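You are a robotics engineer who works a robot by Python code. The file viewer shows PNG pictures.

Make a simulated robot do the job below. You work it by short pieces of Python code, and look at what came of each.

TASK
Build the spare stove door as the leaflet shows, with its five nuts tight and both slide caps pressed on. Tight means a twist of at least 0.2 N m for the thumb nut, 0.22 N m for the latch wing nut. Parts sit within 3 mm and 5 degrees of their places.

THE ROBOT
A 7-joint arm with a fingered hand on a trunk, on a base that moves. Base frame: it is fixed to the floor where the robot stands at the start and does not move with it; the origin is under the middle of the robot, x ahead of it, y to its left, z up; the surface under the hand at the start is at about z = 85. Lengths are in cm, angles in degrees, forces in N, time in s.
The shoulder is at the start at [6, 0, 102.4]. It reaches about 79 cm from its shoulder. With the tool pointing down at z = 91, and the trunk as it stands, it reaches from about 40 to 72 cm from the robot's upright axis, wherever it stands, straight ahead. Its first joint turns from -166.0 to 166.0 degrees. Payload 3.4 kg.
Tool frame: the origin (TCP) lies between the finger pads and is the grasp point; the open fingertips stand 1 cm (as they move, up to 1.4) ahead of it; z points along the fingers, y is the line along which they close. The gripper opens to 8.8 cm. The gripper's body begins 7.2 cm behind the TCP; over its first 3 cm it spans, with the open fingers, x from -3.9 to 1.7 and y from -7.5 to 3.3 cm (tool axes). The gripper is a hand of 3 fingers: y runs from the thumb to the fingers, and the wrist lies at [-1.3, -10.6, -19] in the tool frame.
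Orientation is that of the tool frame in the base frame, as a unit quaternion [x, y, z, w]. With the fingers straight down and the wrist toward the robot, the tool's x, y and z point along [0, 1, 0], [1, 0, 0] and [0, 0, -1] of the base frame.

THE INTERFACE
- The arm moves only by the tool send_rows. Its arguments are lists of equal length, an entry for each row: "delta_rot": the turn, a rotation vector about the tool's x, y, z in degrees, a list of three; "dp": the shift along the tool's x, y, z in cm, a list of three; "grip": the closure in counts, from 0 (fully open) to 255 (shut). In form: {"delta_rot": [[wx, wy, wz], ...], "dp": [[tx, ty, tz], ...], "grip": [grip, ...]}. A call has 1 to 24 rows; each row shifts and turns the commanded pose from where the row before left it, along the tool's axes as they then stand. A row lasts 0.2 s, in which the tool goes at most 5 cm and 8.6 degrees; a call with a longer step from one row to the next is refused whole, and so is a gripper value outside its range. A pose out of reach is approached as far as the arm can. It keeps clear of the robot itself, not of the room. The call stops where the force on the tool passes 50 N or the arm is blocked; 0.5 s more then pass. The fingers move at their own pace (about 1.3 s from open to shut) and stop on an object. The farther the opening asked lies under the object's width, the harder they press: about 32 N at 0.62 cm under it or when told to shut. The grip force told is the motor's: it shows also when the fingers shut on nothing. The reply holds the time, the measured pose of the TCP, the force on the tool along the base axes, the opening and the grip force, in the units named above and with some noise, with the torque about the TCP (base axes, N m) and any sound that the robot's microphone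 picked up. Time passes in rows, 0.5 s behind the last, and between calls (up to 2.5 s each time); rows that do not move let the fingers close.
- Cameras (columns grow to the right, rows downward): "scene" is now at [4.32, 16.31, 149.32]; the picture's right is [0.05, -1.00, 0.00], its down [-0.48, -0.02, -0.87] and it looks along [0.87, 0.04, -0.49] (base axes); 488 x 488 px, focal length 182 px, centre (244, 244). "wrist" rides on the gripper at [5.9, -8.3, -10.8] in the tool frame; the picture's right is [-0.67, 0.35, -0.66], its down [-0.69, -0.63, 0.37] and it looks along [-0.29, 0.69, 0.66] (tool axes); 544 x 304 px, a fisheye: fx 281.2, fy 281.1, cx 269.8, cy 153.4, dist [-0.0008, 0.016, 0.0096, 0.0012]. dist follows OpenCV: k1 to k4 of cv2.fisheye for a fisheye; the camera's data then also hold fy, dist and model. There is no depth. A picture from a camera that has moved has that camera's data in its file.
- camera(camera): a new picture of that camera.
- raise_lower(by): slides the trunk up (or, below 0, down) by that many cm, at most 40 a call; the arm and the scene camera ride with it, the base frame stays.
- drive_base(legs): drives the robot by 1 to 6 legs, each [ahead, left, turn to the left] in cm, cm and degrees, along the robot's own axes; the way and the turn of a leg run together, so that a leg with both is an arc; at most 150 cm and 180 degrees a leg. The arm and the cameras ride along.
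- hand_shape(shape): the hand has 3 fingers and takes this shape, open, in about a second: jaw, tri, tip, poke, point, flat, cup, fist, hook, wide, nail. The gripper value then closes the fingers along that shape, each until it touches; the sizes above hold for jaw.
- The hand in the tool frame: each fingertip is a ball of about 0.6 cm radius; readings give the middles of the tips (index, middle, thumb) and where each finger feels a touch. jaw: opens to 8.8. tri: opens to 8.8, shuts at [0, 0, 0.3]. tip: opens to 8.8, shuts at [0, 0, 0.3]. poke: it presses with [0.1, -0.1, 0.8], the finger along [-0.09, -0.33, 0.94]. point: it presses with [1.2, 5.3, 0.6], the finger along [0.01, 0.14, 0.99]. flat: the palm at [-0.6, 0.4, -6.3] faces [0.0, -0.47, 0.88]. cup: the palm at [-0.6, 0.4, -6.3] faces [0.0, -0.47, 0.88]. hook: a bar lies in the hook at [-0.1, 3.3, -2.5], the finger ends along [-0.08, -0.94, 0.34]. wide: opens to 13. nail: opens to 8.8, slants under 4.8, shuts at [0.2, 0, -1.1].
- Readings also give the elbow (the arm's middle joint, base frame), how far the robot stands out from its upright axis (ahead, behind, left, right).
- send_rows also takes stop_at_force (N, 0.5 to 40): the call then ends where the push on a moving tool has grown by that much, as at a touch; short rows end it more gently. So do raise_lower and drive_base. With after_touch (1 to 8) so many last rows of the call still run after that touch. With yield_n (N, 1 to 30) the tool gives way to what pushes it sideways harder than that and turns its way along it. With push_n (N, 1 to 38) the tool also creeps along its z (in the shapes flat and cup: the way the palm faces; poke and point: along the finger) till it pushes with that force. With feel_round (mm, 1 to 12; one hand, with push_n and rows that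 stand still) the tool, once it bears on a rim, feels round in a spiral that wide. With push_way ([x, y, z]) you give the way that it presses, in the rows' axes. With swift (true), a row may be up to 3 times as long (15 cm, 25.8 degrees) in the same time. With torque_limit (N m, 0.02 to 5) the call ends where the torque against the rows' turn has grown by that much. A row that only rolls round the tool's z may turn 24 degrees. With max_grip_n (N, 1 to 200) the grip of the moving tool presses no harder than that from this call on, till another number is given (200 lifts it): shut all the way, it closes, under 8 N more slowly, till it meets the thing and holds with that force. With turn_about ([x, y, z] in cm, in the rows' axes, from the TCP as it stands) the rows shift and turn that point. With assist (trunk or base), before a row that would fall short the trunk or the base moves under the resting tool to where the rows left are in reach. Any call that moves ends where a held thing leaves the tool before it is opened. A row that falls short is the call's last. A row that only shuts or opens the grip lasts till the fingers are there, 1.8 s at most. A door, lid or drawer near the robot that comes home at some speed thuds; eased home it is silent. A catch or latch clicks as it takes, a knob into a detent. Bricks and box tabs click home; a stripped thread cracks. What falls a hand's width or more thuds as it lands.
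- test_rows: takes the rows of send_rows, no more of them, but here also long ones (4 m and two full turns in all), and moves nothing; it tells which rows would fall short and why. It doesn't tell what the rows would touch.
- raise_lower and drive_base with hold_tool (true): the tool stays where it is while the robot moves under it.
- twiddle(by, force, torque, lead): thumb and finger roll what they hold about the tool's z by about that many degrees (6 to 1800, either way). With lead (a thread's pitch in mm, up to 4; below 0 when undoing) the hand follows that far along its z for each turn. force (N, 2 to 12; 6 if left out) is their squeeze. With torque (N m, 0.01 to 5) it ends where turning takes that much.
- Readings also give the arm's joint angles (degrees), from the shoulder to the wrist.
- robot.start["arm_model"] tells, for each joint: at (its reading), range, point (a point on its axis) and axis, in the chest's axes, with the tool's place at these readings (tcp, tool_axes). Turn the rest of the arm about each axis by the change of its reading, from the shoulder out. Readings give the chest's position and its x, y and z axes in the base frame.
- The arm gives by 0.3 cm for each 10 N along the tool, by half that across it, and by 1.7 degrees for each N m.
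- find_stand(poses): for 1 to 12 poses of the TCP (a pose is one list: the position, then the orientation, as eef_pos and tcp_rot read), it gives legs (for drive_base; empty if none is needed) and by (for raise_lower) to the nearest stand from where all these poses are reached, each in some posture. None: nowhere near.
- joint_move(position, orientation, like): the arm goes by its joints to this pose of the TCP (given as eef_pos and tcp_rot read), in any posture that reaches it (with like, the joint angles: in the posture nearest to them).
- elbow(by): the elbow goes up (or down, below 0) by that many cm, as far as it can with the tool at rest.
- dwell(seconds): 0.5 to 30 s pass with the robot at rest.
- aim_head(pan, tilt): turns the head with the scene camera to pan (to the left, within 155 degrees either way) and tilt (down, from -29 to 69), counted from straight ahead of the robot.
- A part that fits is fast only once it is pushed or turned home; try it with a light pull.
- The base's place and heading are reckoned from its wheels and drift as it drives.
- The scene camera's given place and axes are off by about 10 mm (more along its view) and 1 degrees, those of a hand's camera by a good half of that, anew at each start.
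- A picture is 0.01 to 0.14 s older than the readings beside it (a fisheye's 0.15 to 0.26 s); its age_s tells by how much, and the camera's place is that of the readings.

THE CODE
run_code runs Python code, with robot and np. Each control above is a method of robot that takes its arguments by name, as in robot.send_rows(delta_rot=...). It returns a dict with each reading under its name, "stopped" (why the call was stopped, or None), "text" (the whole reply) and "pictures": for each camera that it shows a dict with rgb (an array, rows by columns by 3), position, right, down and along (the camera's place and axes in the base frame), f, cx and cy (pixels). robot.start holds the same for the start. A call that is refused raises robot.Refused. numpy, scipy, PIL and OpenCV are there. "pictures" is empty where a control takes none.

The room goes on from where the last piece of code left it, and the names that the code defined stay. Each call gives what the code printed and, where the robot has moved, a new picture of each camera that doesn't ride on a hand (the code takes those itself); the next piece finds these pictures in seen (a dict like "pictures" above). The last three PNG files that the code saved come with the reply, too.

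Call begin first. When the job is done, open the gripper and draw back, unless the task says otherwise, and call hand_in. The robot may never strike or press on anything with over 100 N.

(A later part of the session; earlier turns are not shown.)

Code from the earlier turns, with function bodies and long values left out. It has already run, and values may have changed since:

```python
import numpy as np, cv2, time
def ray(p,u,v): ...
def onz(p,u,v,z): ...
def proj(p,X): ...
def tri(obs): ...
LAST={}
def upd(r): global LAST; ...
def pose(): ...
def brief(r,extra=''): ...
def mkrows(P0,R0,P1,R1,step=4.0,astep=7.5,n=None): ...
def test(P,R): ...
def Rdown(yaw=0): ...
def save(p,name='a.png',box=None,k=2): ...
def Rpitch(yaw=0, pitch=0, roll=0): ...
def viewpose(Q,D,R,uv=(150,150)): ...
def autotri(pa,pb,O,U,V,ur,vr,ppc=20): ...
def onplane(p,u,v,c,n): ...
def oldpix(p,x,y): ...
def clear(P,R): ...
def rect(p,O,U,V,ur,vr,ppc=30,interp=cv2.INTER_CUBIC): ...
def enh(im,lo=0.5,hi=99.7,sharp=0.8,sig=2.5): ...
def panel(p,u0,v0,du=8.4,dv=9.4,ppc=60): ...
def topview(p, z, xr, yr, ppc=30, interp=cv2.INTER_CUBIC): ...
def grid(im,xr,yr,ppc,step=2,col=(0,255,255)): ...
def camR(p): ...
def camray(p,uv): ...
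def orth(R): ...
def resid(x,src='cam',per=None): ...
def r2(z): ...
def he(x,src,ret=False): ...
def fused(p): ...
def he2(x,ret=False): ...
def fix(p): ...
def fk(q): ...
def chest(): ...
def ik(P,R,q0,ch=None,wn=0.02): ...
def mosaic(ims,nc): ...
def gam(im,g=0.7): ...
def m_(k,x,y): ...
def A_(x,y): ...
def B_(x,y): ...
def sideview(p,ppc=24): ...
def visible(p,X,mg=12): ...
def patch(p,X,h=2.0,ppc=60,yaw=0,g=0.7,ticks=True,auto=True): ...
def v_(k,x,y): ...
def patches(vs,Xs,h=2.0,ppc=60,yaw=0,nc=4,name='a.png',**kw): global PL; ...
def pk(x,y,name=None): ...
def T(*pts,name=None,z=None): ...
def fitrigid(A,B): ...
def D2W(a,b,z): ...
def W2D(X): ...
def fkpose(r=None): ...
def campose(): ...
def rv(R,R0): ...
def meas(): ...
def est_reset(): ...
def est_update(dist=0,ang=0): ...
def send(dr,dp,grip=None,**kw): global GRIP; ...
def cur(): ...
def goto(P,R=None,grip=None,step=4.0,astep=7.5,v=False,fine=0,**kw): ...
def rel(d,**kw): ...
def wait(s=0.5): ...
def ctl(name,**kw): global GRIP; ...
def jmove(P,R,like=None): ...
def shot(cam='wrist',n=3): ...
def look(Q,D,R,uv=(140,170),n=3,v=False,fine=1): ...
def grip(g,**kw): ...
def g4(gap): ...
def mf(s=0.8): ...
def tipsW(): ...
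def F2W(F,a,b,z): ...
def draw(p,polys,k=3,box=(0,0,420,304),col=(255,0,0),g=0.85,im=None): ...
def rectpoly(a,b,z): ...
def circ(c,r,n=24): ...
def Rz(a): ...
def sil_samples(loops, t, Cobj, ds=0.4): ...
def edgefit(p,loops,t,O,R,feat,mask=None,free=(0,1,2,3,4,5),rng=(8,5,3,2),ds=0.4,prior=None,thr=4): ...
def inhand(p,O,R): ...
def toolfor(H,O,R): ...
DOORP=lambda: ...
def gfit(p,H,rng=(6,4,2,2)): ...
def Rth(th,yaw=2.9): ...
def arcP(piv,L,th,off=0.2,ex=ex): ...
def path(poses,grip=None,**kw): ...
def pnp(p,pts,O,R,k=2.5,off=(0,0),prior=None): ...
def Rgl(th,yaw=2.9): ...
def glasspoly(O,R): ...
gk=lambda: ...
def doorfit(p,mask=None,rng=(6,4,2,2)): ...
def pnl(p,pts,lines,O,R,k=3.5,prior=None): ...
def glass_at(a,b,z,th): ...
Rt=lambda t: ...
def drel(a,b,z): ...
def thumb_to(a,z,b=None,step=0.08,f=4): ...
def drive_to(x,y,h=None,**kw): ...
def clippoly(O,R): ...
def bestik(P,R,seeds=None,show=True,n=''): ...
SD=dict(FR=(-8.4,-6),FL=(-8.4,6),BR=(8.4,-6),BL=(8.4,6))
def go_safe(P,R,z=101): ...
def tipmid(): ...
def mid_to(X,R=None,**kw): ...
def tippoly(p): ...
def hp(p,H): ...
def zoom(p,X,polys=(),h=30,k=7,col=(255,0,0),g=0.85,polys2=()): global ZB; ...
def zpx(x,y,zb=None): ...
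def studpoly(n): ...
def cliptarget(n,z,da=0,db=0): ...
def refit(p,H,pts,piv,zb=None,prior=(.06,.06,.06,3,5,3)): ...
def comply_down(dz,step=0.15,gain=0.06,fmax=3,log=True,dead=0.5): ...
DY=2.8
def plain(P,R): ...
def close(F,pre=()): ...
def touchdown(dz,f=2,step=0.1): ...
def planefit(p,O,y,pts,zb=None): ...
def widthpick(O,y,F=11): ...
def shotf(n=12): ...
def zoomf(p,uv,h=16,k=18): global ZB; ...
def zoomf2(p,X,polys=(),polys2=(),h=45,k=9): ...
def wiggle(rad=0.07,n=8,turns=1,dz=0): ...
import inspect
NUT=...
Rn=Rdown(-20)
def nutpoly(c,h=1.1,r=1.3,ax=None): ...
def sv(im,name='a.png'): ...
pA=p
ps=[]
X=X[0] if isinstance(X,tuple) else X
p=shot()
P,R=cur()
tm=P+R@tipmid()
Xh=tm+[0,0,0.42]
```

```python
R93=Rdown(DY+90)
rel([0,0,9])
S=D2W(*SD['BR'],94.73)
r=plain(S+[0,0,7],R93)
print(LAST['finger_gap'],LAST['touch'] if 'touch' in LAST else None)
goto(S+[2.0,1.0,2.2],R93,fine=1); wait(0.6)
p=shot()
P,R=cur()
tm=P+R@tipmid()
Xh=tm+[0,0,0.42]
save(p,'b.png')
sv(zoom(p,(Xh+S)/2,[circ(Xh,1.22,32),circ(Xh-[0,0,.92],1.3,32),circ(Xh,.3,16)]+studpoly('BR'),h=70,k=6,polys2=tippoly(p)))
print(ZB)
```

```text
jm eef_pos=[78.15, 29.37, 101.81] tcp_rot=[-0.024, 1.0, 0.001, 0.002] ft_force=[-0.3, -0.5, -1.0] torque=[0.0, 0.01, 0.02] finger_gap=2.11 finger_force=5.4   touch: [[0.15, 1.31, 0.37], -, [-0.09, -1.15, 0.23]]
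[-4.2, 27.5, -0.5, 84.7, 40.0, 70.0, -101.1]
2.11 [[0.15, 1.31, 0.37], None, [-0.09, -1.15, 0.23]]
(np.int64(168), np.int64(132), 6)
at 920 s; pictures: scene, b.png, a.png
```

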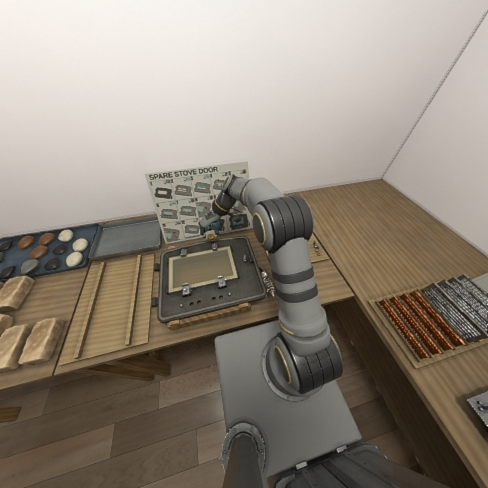

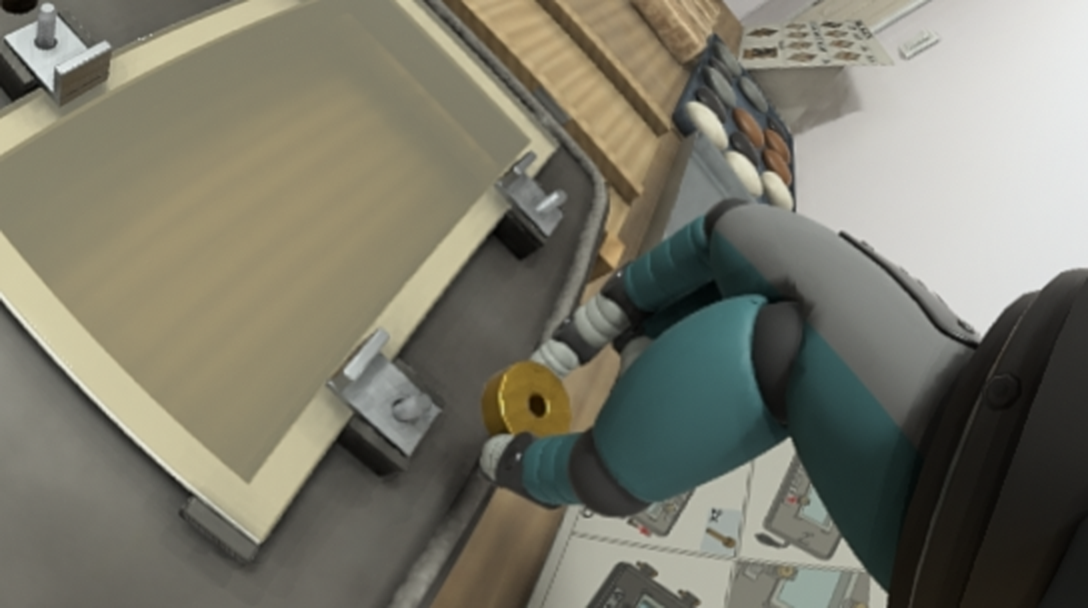

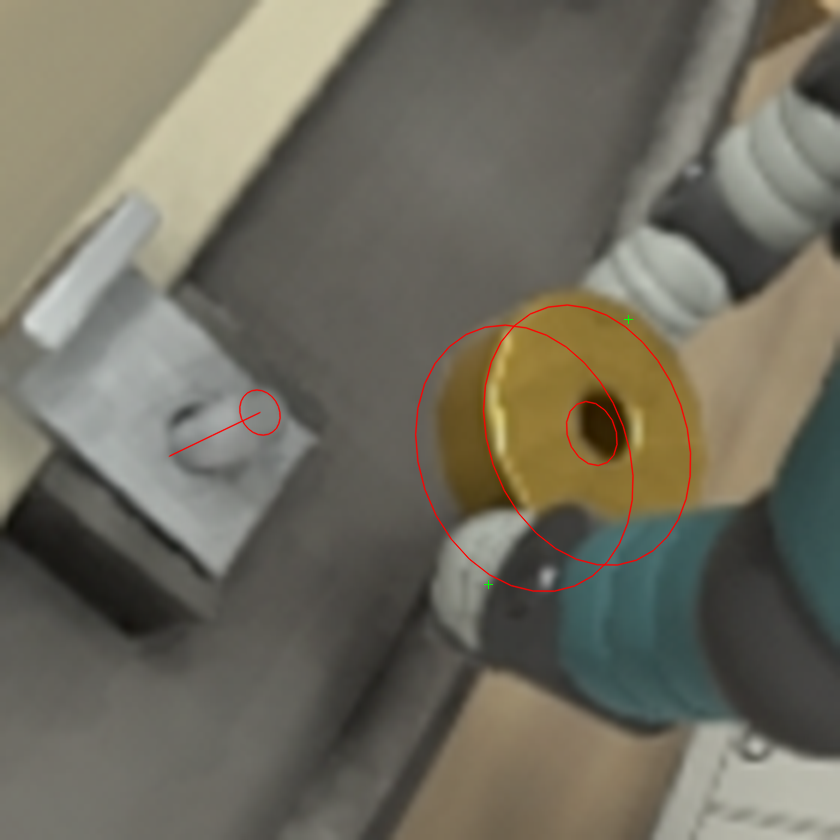

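```python
from scipy.ndimage import map_coordinates, gaussian_filter
from scipy.optimize import least_squares
from scipy.spatial.transform import Rotation as Rot
def projs(p,Xs): return np.array([np.array(proj(p,x),float).ravel()[:2] for x in Xs])
def axframe(ax):
    ax=np.array(ax,float); ax/=np.linalg.norm(ax)
    e=np.array([1,0,0.]) if abs(ax[0])<0.9 else np.array([0,1,0.])
    u=e-ax*(e@ax); u/=np.linalg.norm(u); return u,np.cross(ax,u),ax
def circ3(O,ax,r,dz=0,n=32):
    u,v,w=axframe(ax); t=np.linspace(0,2*np.pi,n+1)
    return np.array(O)+w*dz+r*(np.cos(t)[:,None]*u+np.sin(t)[:,None]*v)
NM=dict(rt=1.31,zt=-0.07,rb=1.3,zb=-0.86)
def nutdraw(O,ax): return [circ3(O,ax,NM['rt'],NM['zt']),circ3(O,ax,NM['rb'],NM['zb']),circ3(O,ax,0.3,0,16),circ3(O,ax,0.3,-1.3,16)]
def nutedges(p,O,ax,rng=4):
    im=np.asarray(p['rgb']).astype(float); im=gaussian_filter(im,(0.5,0.5,0))
    yel=(im[...,0]-im[...,2])/(im.sum(-1)/3+25)*100
    lum=im.mean(-1)
    C=np.array(p['position']); u,v,w=axframe(ax); out=[]
    d=C-O; a0=np.arctan2(d@v,d@u)
    for kind,r,dz,angs in [('t',NM['rt'],NM['zt'],np.radians(np.arange(95,266,7))),('b',NM['rb'],NM['zb'],np.radians(np.arange(-85,86,7))),('h',0.3,0,np.radians(np.arange(0,360,24)))]:
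        for a in angs+a0:
            f=lambda a: O+w*dz+r*(np.cos(a)*u+np.sin(a)*v)
            q,q2,c=projs(p,[f(a),f(a+0.01),O+w*dz]); t=q2-q; t/=np.linalg.norm(t); nrm=np.array([t[1],-t[0]])
            if nrm@(q-c)<0: nrm=-nrm
            s=np.arange(-rng-1.5,rng+1.51,0.25); pts=q+s[:,None]*nrm
            F=-lum if kind=='h' else yel
            val=map_coordinates(F,[pts[:,1],pts[:,0]],order=1)
            g=val[:-8]-val[8:]; sm=s[4:-4]
            if kind=='h': g=np.where(sm>-3,g,0)
            i=np.argmax(g)
            if g[i]>(12 if kind!='h' else 15) and 0<i<len(g)-1:
                lo=max(i-4,0);hi=min(i+5,len(g)); ww=np.clip(g[lo:hi]-0.6*g[i],0,None); sp=(sm[lo:hi]*ww).sum()/ww.sum()
                out.append((kind,r,dz,a,q+sp*nrm,nrm))
    return out
def nutfit(p,O0,ax0=(0,0,1),sig=(0.08,0.08,0.2,5),it=3,v=True):
    O0=np.array(O0,float); ax0=np.array(ax0,float); x=np.zeros(5)
    u0,v0,w0=axframe(ax0)
    def un(x):
        ax=w0+u0*np.radians(x[3])+v0*np.radians(x[4]); ax/=np.linalg.norm(ax)
        return O0-w0*0.5+x[:3]+ax*0.5,ax
    for k in range(it):
        O,ax=un(x); E=nutedges(p,O,ax,rng=[5,3,2,2][k])
        def res(x):
            O,ax=un(x); u,v,w=axframe(ax)
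            q=projs(p,[O+w*dz+r*(np.cos(a)*u+np.sin(a)*v) for _,r,dz,a,_,_ in E])
            return np.r_[[(e[4]-qq)@e[5]/0.6 for e,qq in zip(E,q)],x[:3]/np.array(sig[:3]),x[3:]/sig[3]]
        s=least_squares(res,x,loss='soft_l1'); x=s.x
    O,ax=un(x); rr=res(x)[:len(E)]*0.6
    if v: print('d',x.round(2),{k:(sum(e[0]==k for e in E),round(float(np.median([r for r,e in zip(rr,E) if e[0]==k] or [0])),2)) for k in 'tbh'},'rms',rr.std().round(2))
    return O,ax,E
ims=[]
for q in [pA]+ps:
    O,ax,E=nutfit(q,NUT[1],sig=(0.03,0.03,0.03,5))
    ims.append(zoom(q,NUT[1],nutdraw(O,ax),h=30,k=7))
O,ax,E=nutfit(p,Xh+[0,0,0.1],sig=(0.05,0.05,0.2,5))
ims.append(zoom(p,O,nutdraw(O,ax),h=30,k=7))
print('centre-tipmid',O-ax*0.5-tm, ax)
sv(mosaic(ims,2))
```

```text
d [ 0.01 -0.05 -0.02  4.54 -1.16] {'t': (24, -0.07), 'b': (24, -0.47), 'h': (15, 0.25)} rms 0.7
d [ 0.04 -0.02 -0.04  3.73 -0.15] {'t': (25, -0.19), 'b': (25, -0.45), 'h': (15, 0.09)} rms 0.53
d [-0.01 -0.02 -0.03 -0.98 -4.55] {'t': (25, -0.09), 'b': (25, -0.44), 'h': (15, 0.24)} rms 0.57
d [ 0.13  0.24 -0.18 -0.27  0.68] {'t': (21, 0.04), 'b': (15, -0.37), 'h': (15, 0.32)} rms 0.48
centre-tipmid [ 0.133  0.245 -0.157] [-0.005  0.012  1.   ]
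at 920 s; pictures: a.png
```

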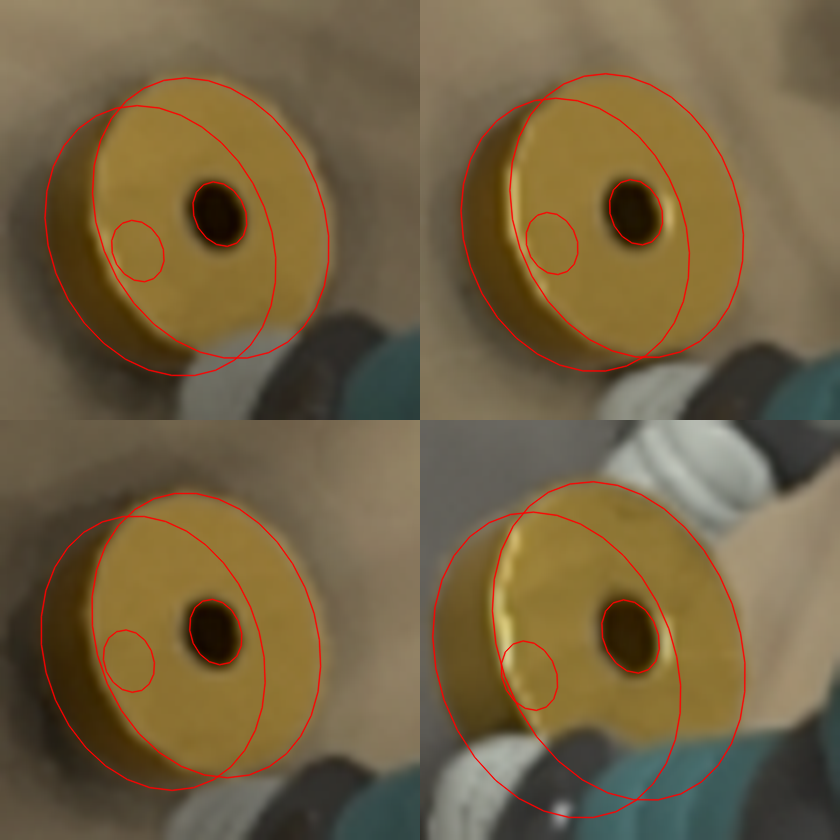

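```python
Es=[(q,nutedges(q,NUT[1],np.array([0,0,1.]),3)) for q in [pA]+ps]
def res(x):
    O=NUT[1]+x[:3]; out=[]
    u,v,w=axframe([0,0,1.])
    for q,E in Es:
        pr={'t':(x[3],x[4]),'b':(x[5],x[6]),'h':(x[7],0)}
        qq=projs(q,[O+w*pr[e[0]][1]+pr[e[0]][0]*(np.cos(e[3])*u+np.sin(e[3])*v) for e in E])
        out+= [(e[4]-k)@e[5] for e,k in zip(E,qq)]
    return np.array(out)
s=least_squares(res,[0,0,0,1.3,-0.07,1.3,-0.8,0.3],loss='soft_l1',f_scale=0.4); print(s.x.round(3),res(s.x).std())
NM=dict(rt=s.x[3],zt=s.x[4],rb=s.x[5],zb=s.x[6])
for q in [pA]+ps: nutfit(q,NUT[1]+s.x[:3],sig=(0.03,0.03,0.03,5))
O,ax,E=nutfit(p,Xh+[0,0,0.1],sig=(0.05,0.02,0.2,5))
print('centre-tipmid',O-ax*0.5-tm, ax)
O,ax,E=nutfit(p,Xh+[0,0,0.1],sig=(0.3,0.3,0.3,5))
print('centre-tipmid',O-ax*0.5-tm, ax)
```

```text
[ 0.    -0.005  0.003  1.325 -0.148  1.211 -0.914  0.31 ] 0.4340192996399323
d [ 0.01 -0.01  0.    0.14  0.28] {'t': (23, -0.12), 'b': (25, -0.05), 'h': (15, 0.18)} rms 0.45
d [-0.   -0.01  0.   -0.6  -0.33] {'t': (25, -0.0), 'b': (25, -0.01), 'h': (15, 0.12)} rms 0.33
d [-0.01  0.02 -0.    0.   -0.31] {'t': (25, -0.02), 'b': (25, 0.02), 'h': (15, 0.1)} rms 0.3
d [-0.01  0.02  0.1  -0.82 -0.42] {'t': (21, -0.14), 'b': (15, -0.25), 'h': (15, 0.11)} rms 0.4
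centre-tipmid [-0.009  0.025  0.119] [-0.014 -0.007  1.   ]
d [ 0.07  0.19 -0.09 -1.11 -2.1 ] {'t': (21, -0.09), 'b': (15, -0.01), 'h': (15, 0.1)} rms 0.32
centre-tipmid [ 0.073  0.191 -0.074] [-0.019 -0.037  0.999]
at 920 s; pictures: none, as the robot has not moved
```

```python
O,ax,E=nutfit(p,Xh+[0,0,0.1],sig=(0.05,0.02,0.2,5),v=False)
HN=(R.T@(O-P),R.T@ax); print(HN)
pf=shotf(10)
def studzoom(p,S,h=16,k=20):
    im=zoom(p,S-[0,0,0.4],[circ3(S,[0,0,1],0.225),circ3(S,[0,0,1],0.3,-0.075),circ3(S,[0,0,1],0.3,-1.65)],h=h,k=k); zb=ZB
    im2=zoom(p,S-[0,0,0.4],[],h=h,k=k)
    return np.hstack([enh(im2),im]),zb
im,zb=studzoom(pf,S); sv(im); print(zb)
```

```text
(array([ 0.035, -0.083, -0.294]), array([ 0.015, -0.007, -1.   ]))
(np.int64(191), np.int64(186), 20)
at 920 s; pictures: a.png
```

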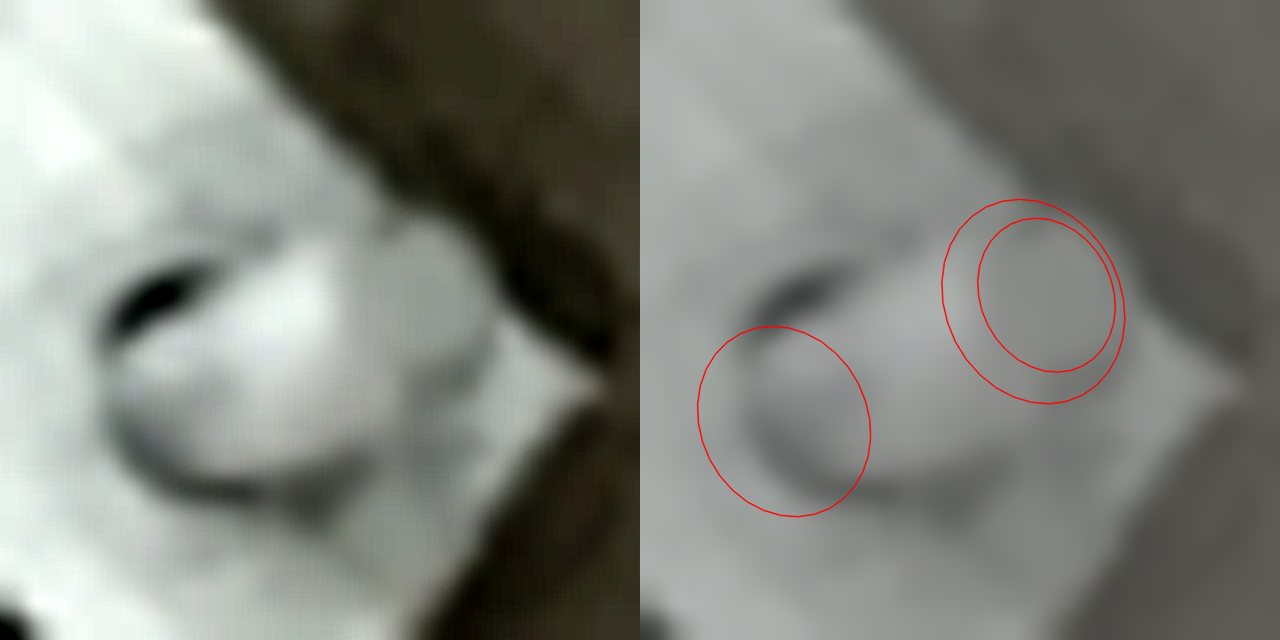

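```python
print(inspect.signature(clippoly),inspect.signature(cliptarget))
try:
    ct=cliptarget('BR'); print(ct)
    polys=clippoly(*ct)
except Exception as e:
    print(e); polys=[]
im=zoom(pf,S-[0.6,0,1.2],polys,h=36,k=9); im2=zoom(pf,S-[0.6,0,1.2],[],h=36,k=9)
sv(np.hstack([enh(im2),im])); print(ZB)
```

```text
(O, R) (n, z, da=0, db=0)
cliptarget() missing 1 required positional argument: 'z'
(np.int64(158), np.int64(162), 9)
at 920 s; pictures: a.png
```

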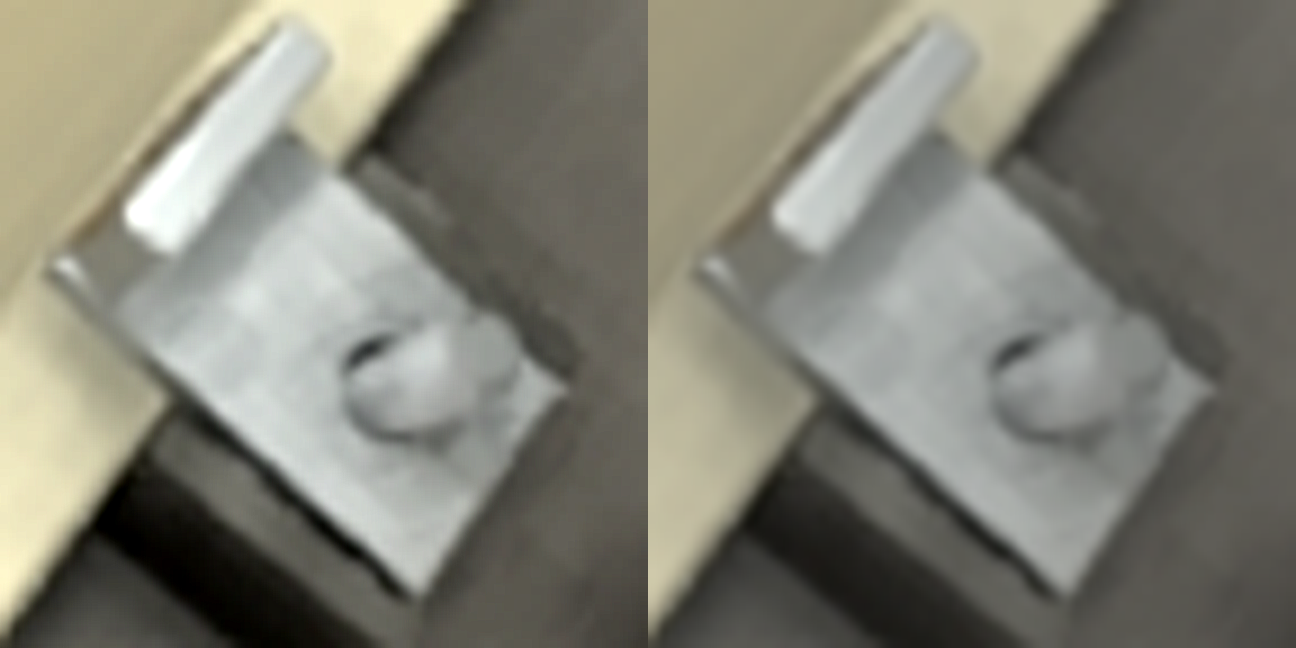

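```python
ims=[]
for z in (93.08,93.25):
    ct=cliptarget('BR',z)
    ims.append(zoom(pf,S-[0.6,0,1.2],clippoly(*ct),h=36,k=9))
print(ct)
sv(np.hstack(ims)); print(ZB)
```

```text
(array([78.214, 29.191, 93.25 ]), array([[-0.999,  0.049,  0.   ],
       [-0.049, -0.999,  0.   ],
       [ 0.   ,  0.   ,  1.   ]]))
(np.int64(158), np.int64(162), 9)
at 920 s; pictures: a.png
```

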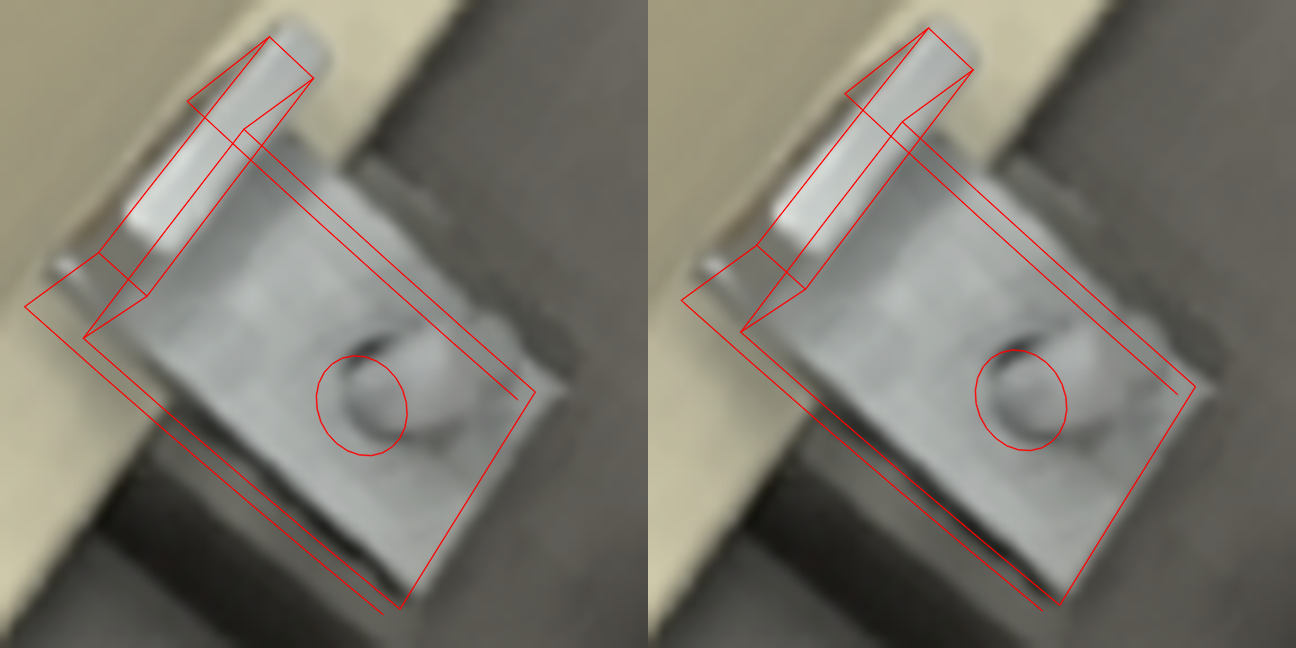

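```python
Q=S-[0.8,0,1.6]
CV=[pf]
rel([0,0,2])
for yw in (DY+60,DY+20,DY-20):
    R_=Rdown(yw)
    P_=S+R_@np.array([-2.5,1.5,-2.4])
    goto(P_,R_,fine=1); wait(0.6); CV.append(shotf(8))
ims=[];zbs=[]
for q in CV:
    ims.append(zoom(q,Q,clippoly(*cliptarget('BR',93.08))+[circ3(S,[0,0,1],0.225)],h=34,k=9)); zbs.append(ZB)
sv(mosaic(ims,2)); print(zbs, LAST['finger_gap'])
```

```text
[(np.int64(155), np.int64(163), 9), (np.int64(140), np.int64(173), 9), (np.int64(142), np.int64(182), 9), (np.int64(149), np.int64(188), 9)] 2.09
at 931 s; pictures: scene, a.png
```

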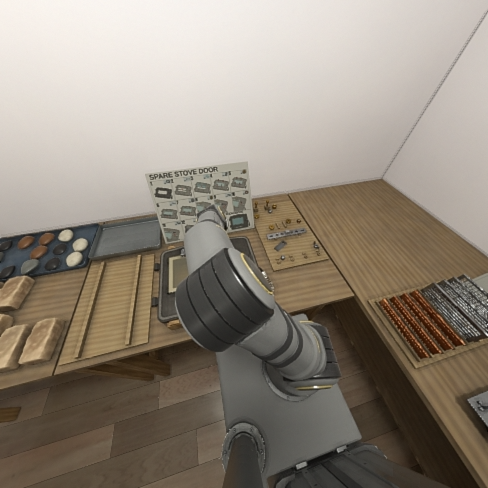

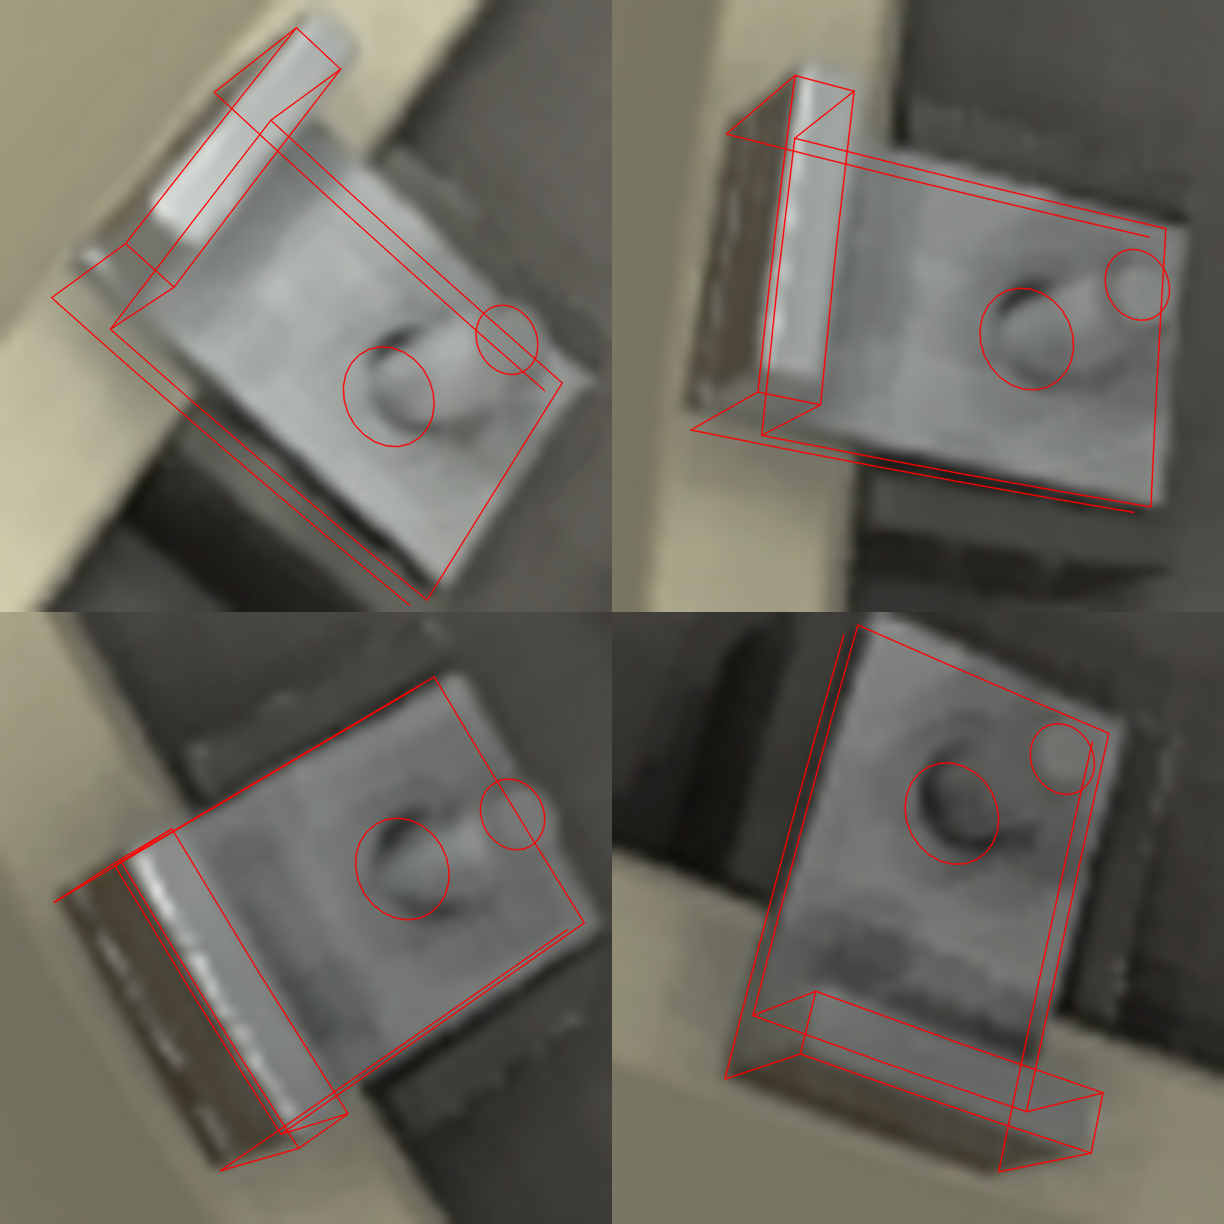

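```python
def heldnut(p=None,v=True):
    if p is None: p=shot()
    P,R=cur(); tm=P+R@tipmid()
    ax0=-R[:,2]
    O,ax,E=nutfit(p,tm+ax0*0.55,ax0,sig=(0.05,0.02,0.2,5),v=v)
    if v: print('nut centre - tipmid',(O-ax*0.5-tm).round(2),'ax',ax.round(3))
    return (R.T@(O-P),R.T@ax),O,ax
rel([0,0,3])
plain(S+[2,1,5],R93)
goto(S+[2.0,1.0,2.2],R93,fine=1); wait(0.6)
p=shotf(8)
HN,O,ax=heldnut(p)
im,zb=studzoom(p,S); sv(im); print(zb)
```

```text
jm eef_pos=[78.6, 29.72, 96.34] tcp_rot=[0.176, 0.984, 0.0, 0.004] ft_force=[0.3, 1.0, -0.5] torque=[0.0, -0.01, 0.02] finger_gap=1.56 finger_force=5.3 STOP: the held thing left the tool; the commanded pose is now the measured one stopped: the held thing left the tool; the commanded pose is now the measured one
[-14.6, 24.3, -11.2, 100.7, 52.3, 48.7, -95.7]
d [-0.06  0.01  0.22 -1.93  0.93] {'t': (0, 0.0), 'b': (0, 0.0), 'h': (11, -0.5)} rms 1.26
nut centre - tipmid [-0.06  0.01  0.27] ax [-0.033  0.015  0.999]
(np.int64(191), np.int64(187), 20)
at 938 s; pictures: scene, a.png
```

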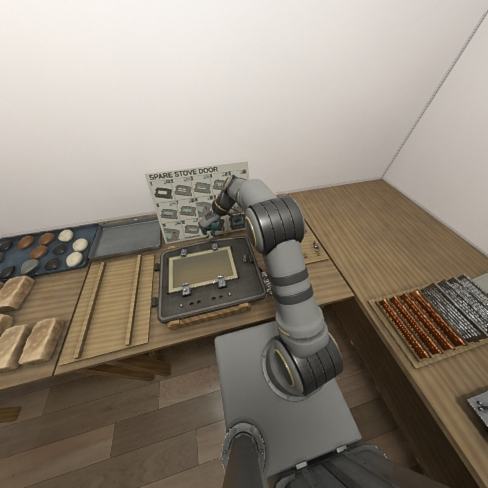

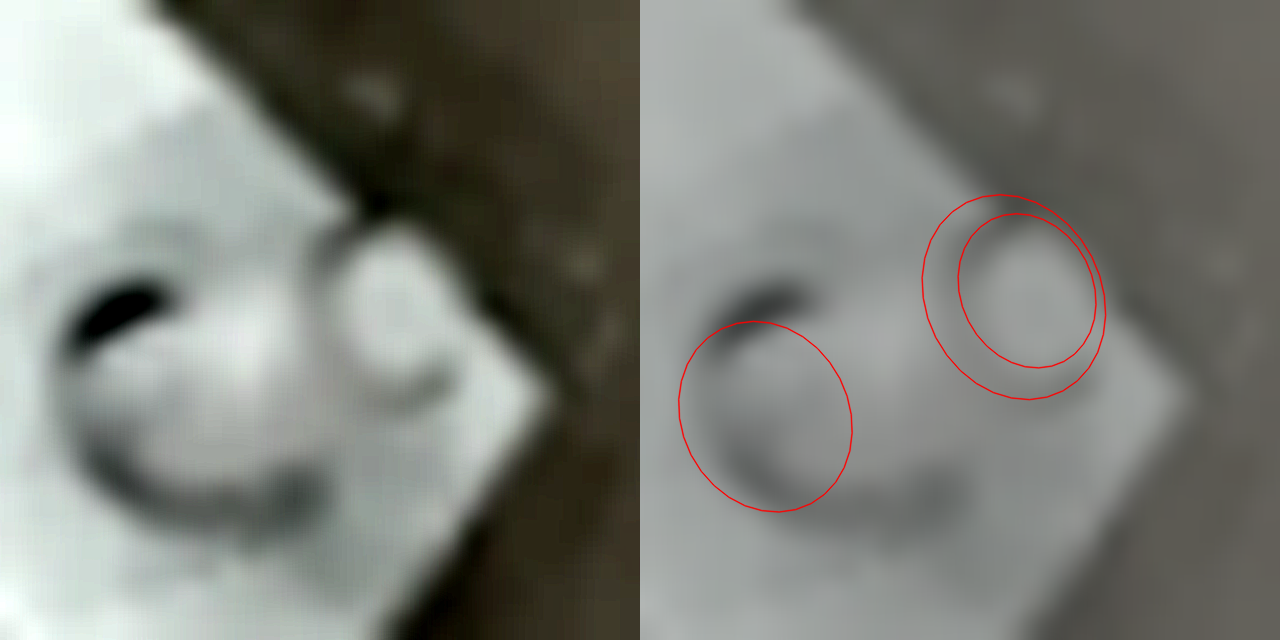

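```python
save(p,'b.png')
print(LAST['text'])
grip(150)
rel([0,0,8])
wait(0.5)
p=shot(); save(p,'a.png')
sc=shot('scene'); save(sc,'c.png',box=(140,210,340,340),k=5)
```

```text
clock: 937.9
eef_pos: [80.3, 30.31, 97.02]
tcp_rot: [-0.023, 1.0, 0.003, -0.001]
ft_force: [-0.1, 0.6, -1.0]
mean force: [-0.26, 0.22, 0.32]
torque: [-0.01, -0.01, 0.0]
finger_gap: 0.0
finger_force: 5.0
shape: tip
fingertips: [[0.08, 0.46, 0.34], [-0.68, -0.29, -4.8], [0.04, -0.25, 0.31]]
joint angles: [-10.3, 36.1, -8.0, 81.0, 46.0, 68.1, -105.9]
elbow: [53.22, 17.08, 126.9]
trunk travel left (down, up): [-55.1, 3.9]
robot x, y, heading: [29.1, 13.29, 2.8]
stands out: [57.5, 27.0, 26.8, 26.9]
chest position: [29.13, 13.19, 107.76]
chest axes: [[0.9988, 0.0485, 0.0], [-0.0485, 0.9988, -0.0007], [-0.0001, 0.0007, 1.0]]
head pan, tilt: [-15.1, 50.0]
at 941 s; pictures: scene, b.png, a.png, c.png
```

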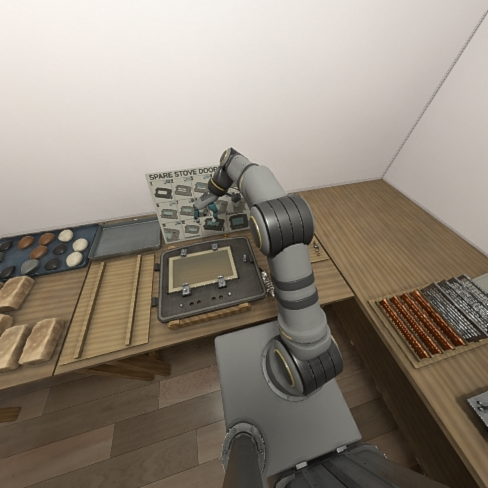

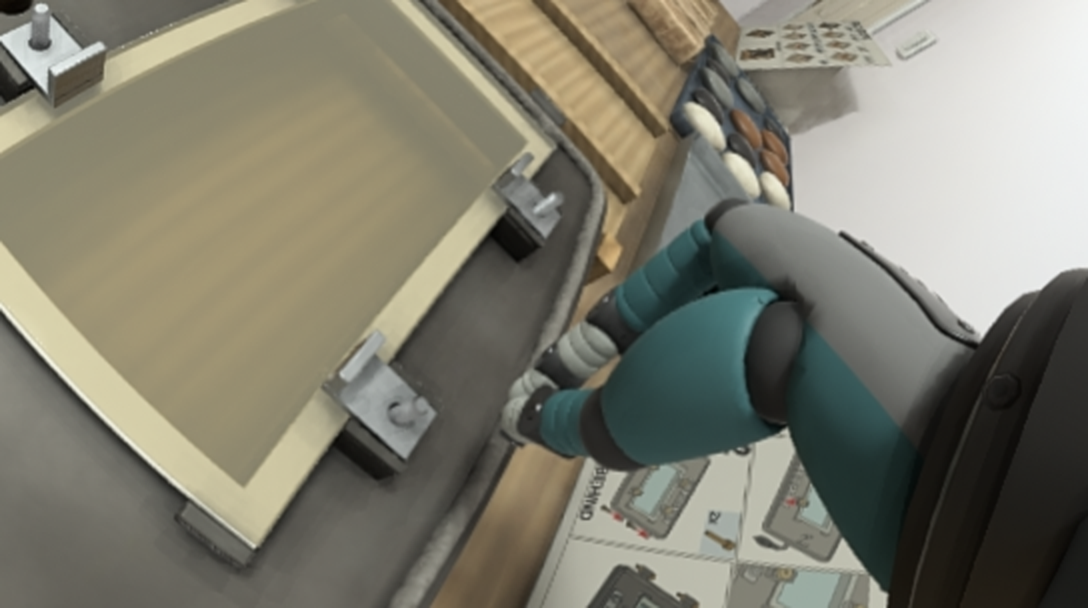

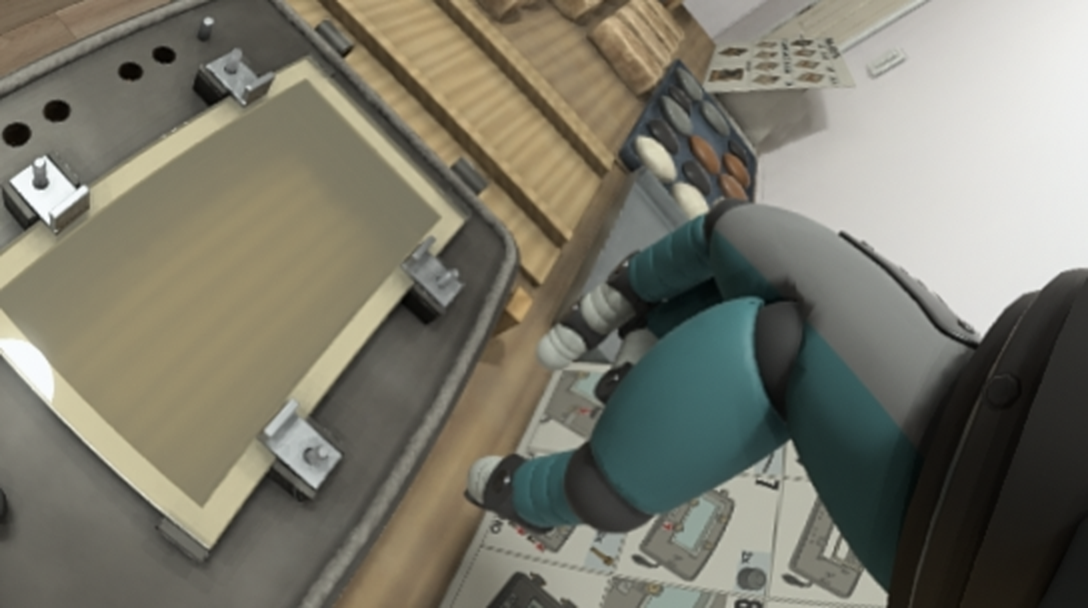

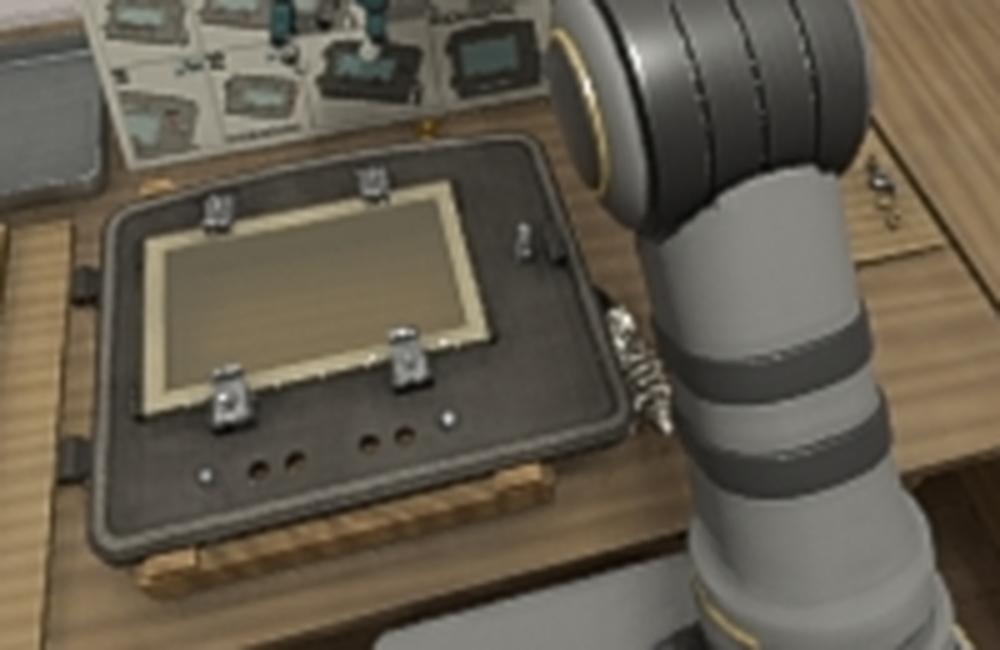

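```python
Xn=onz(sc,225.6,235.6,86.0); print(Xn)
rel([-4,0,3])
R_=Rdown(0)
plain(np.array([78,22,108.]),R_)
NV=[]
for yw,off in ((0,[-6,-1,17]),(30,[-4,0,15])):
    goto(Xn+off,Rdown(yw),fine=1); wait(0.6); NV.append(shot())
save(NV[0],'a.png'); save(NV[1],'b.png')
print([proj(q,Xn) for q in NV])
```

```text
[91.611 22.832 86.   ]
jm eef_pos=[77.82, 22.05, 107.92] tcp_rot=[0.708, 0.707, 0.0, 0.001] ft_force=[0.2, -0.4, -0.4] torque=[0.0, 0.0, -0.01] finger_gap=3.48 finger_force=0.0   
[-19.4, -1.8, -9.4, 111.1, -14.0, 35.1, 21.6]
[array([182.173, 192.754]), array([199.397, 224.223])]
at 950 s; pictures: scene, a.png, b.png
```

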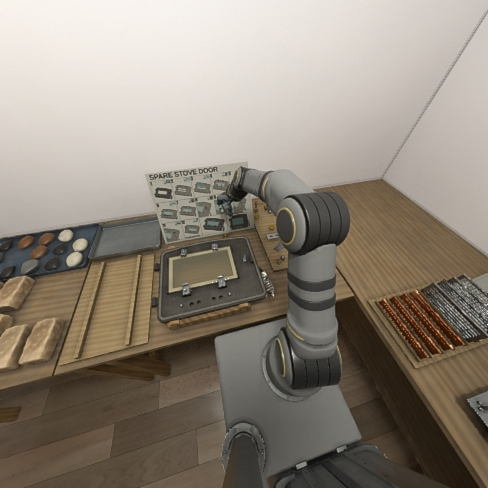

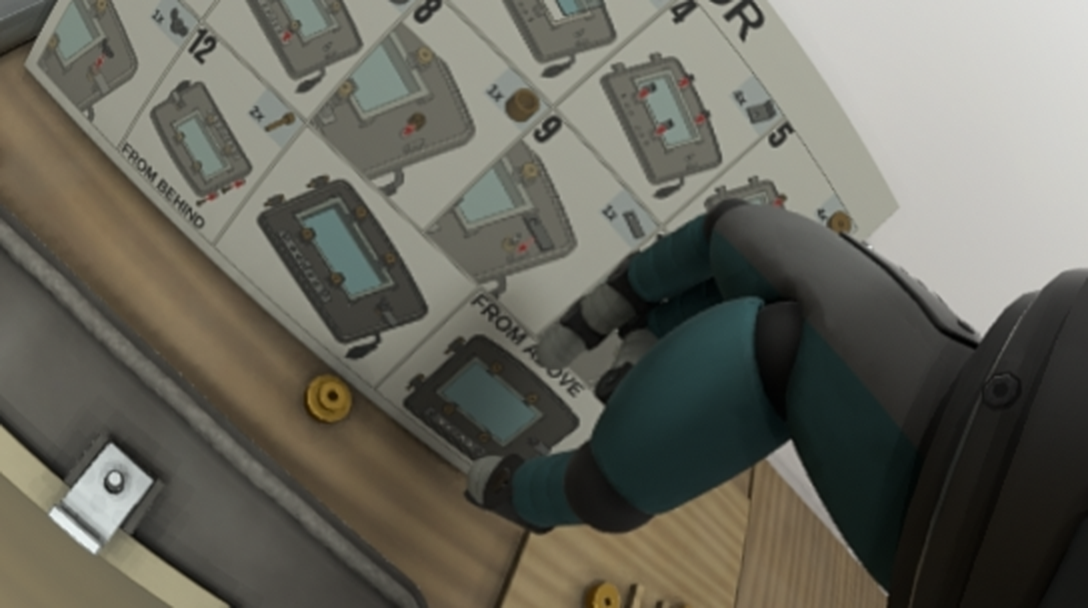

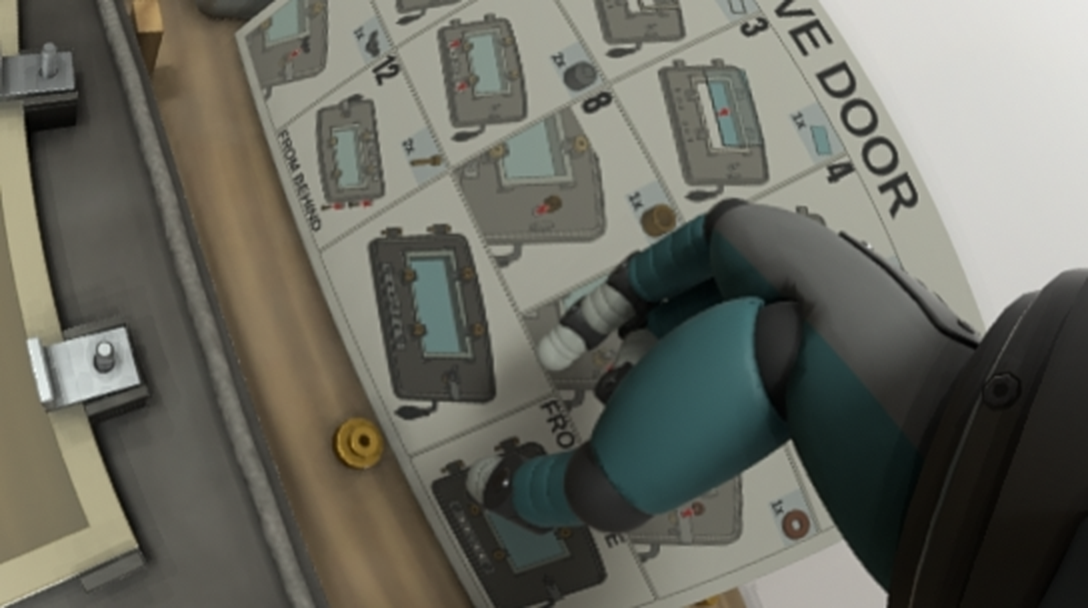

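```python
X,_=tri([(NV[0],331/2,397/2),(NV[1],364/2,441/2)]); print(X,_)
Xn=np.array([X[0],X[1],86.7])
R90=Rdown(90)
rel([-3,0,4])
plain(Xn+[-4,0,19],R90)
goto(Xn+[0,0,8],R90,fine=1); wait(0.6); NV.append(shotf(6))
ims=[];zbs=[]
for q in NV:
    ims.append(zoom(q,Xn,[circ3(Xn,[0,0,1],0.3)],h=24,k=9)); zbs.append(ZB)
sv(np.hstack(ims)); print(zbs); save(NV[-1],'b.png')
```

```text
[89.813 23.907 85.947] [[0.7, -0.5], [-0.9, 0.2]]
jm eef_pos=[85.9, 23.86, 105.65] tcp_rot=[-0.002, 1.0, -0.002, 0.0] ft_force=[-0.6, 0.1, 0.8] torque=[-0.01, 0.01, 0.03] finger_gap=3.48 finger_force=0.0   
[-0.3, 44.8, -6.8, 50.4, 41.7, 87.4, -94.9]
[(np.int64(145), np.int64(172), 9), (np.int64(160), np.int64(195), 9), (np.int64(175), np.int64(203), 9)]
at 955 s; pictures: scene, a.png, b.png
```

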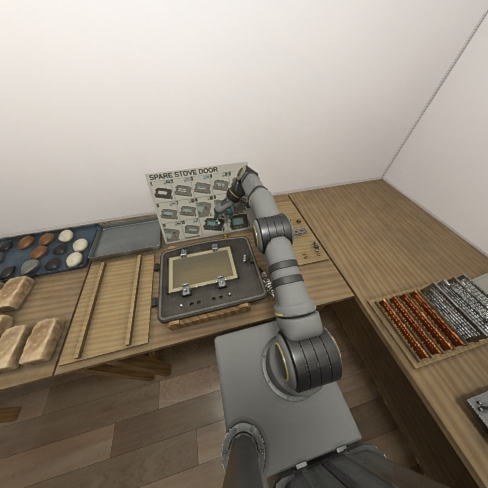

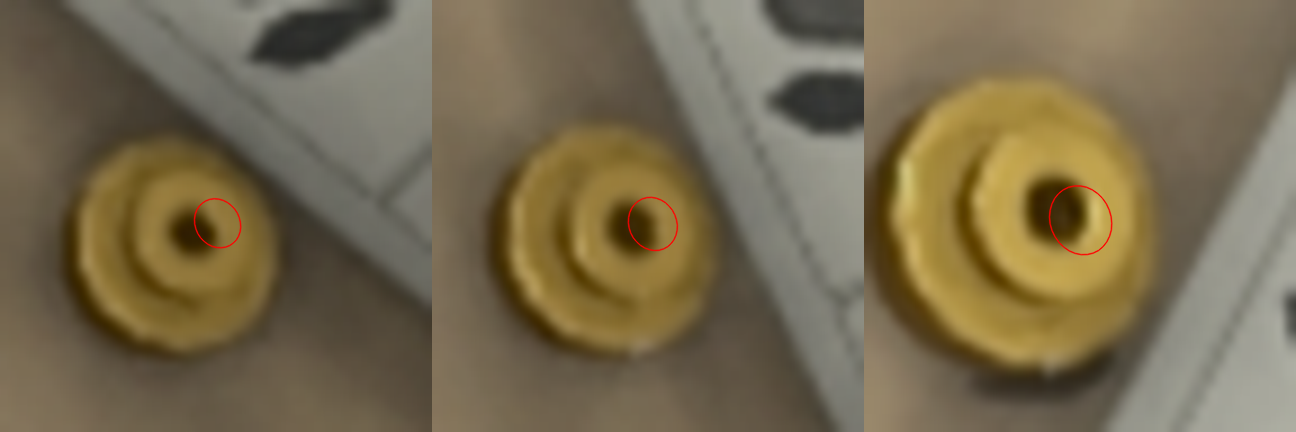

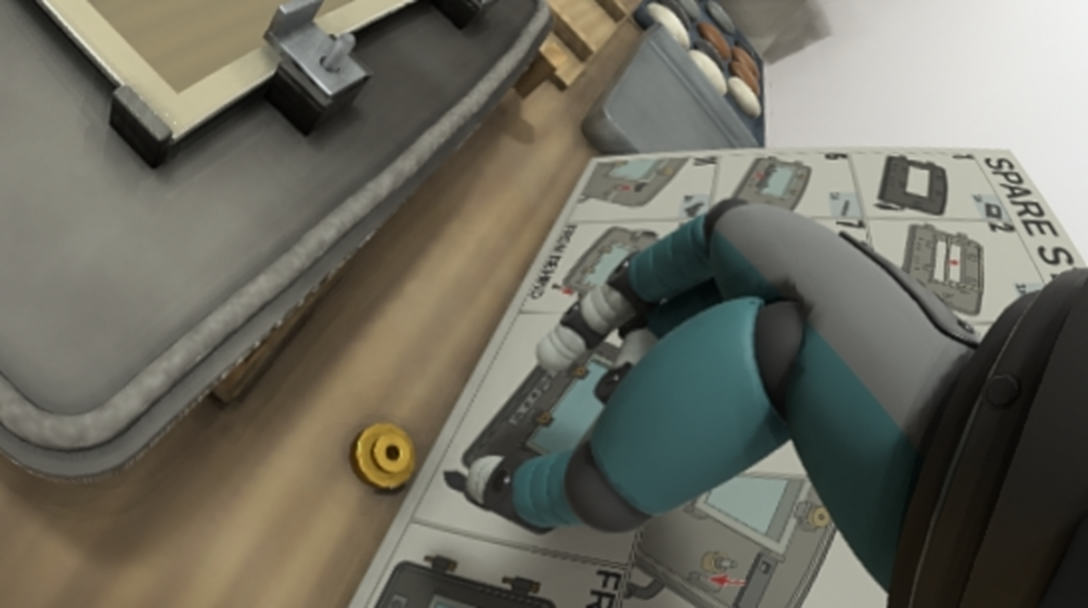

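```python
X,e=tri([(NV[0],*zpx(193,231,zbs[0])),(NV[1],*zpx(636-432,227,zbs[1])),(NV[2],*zpx(1060-864,211,zbs[2]))]); print(X,e)
Xn=X.copy()
def updraw(X,ax=(0,0,1)): return [circ3(X,ax,0.3),circ3(X,ax,0.8),circ3(X,ax,1.3,-0.55),circ3(X,ax,1.3,-1.25)]
ims=[zoom(q,Xn,updraw(Xn),h=24,k=9) for q in NV]
sv(np.hstack(ims))
```

```text
[89.723 23.99  86.36 ] [[0.5, -0.1], [-0.6, -0.3], [-0.0, 0.1]]
at 955 s; pictures: a.png
```

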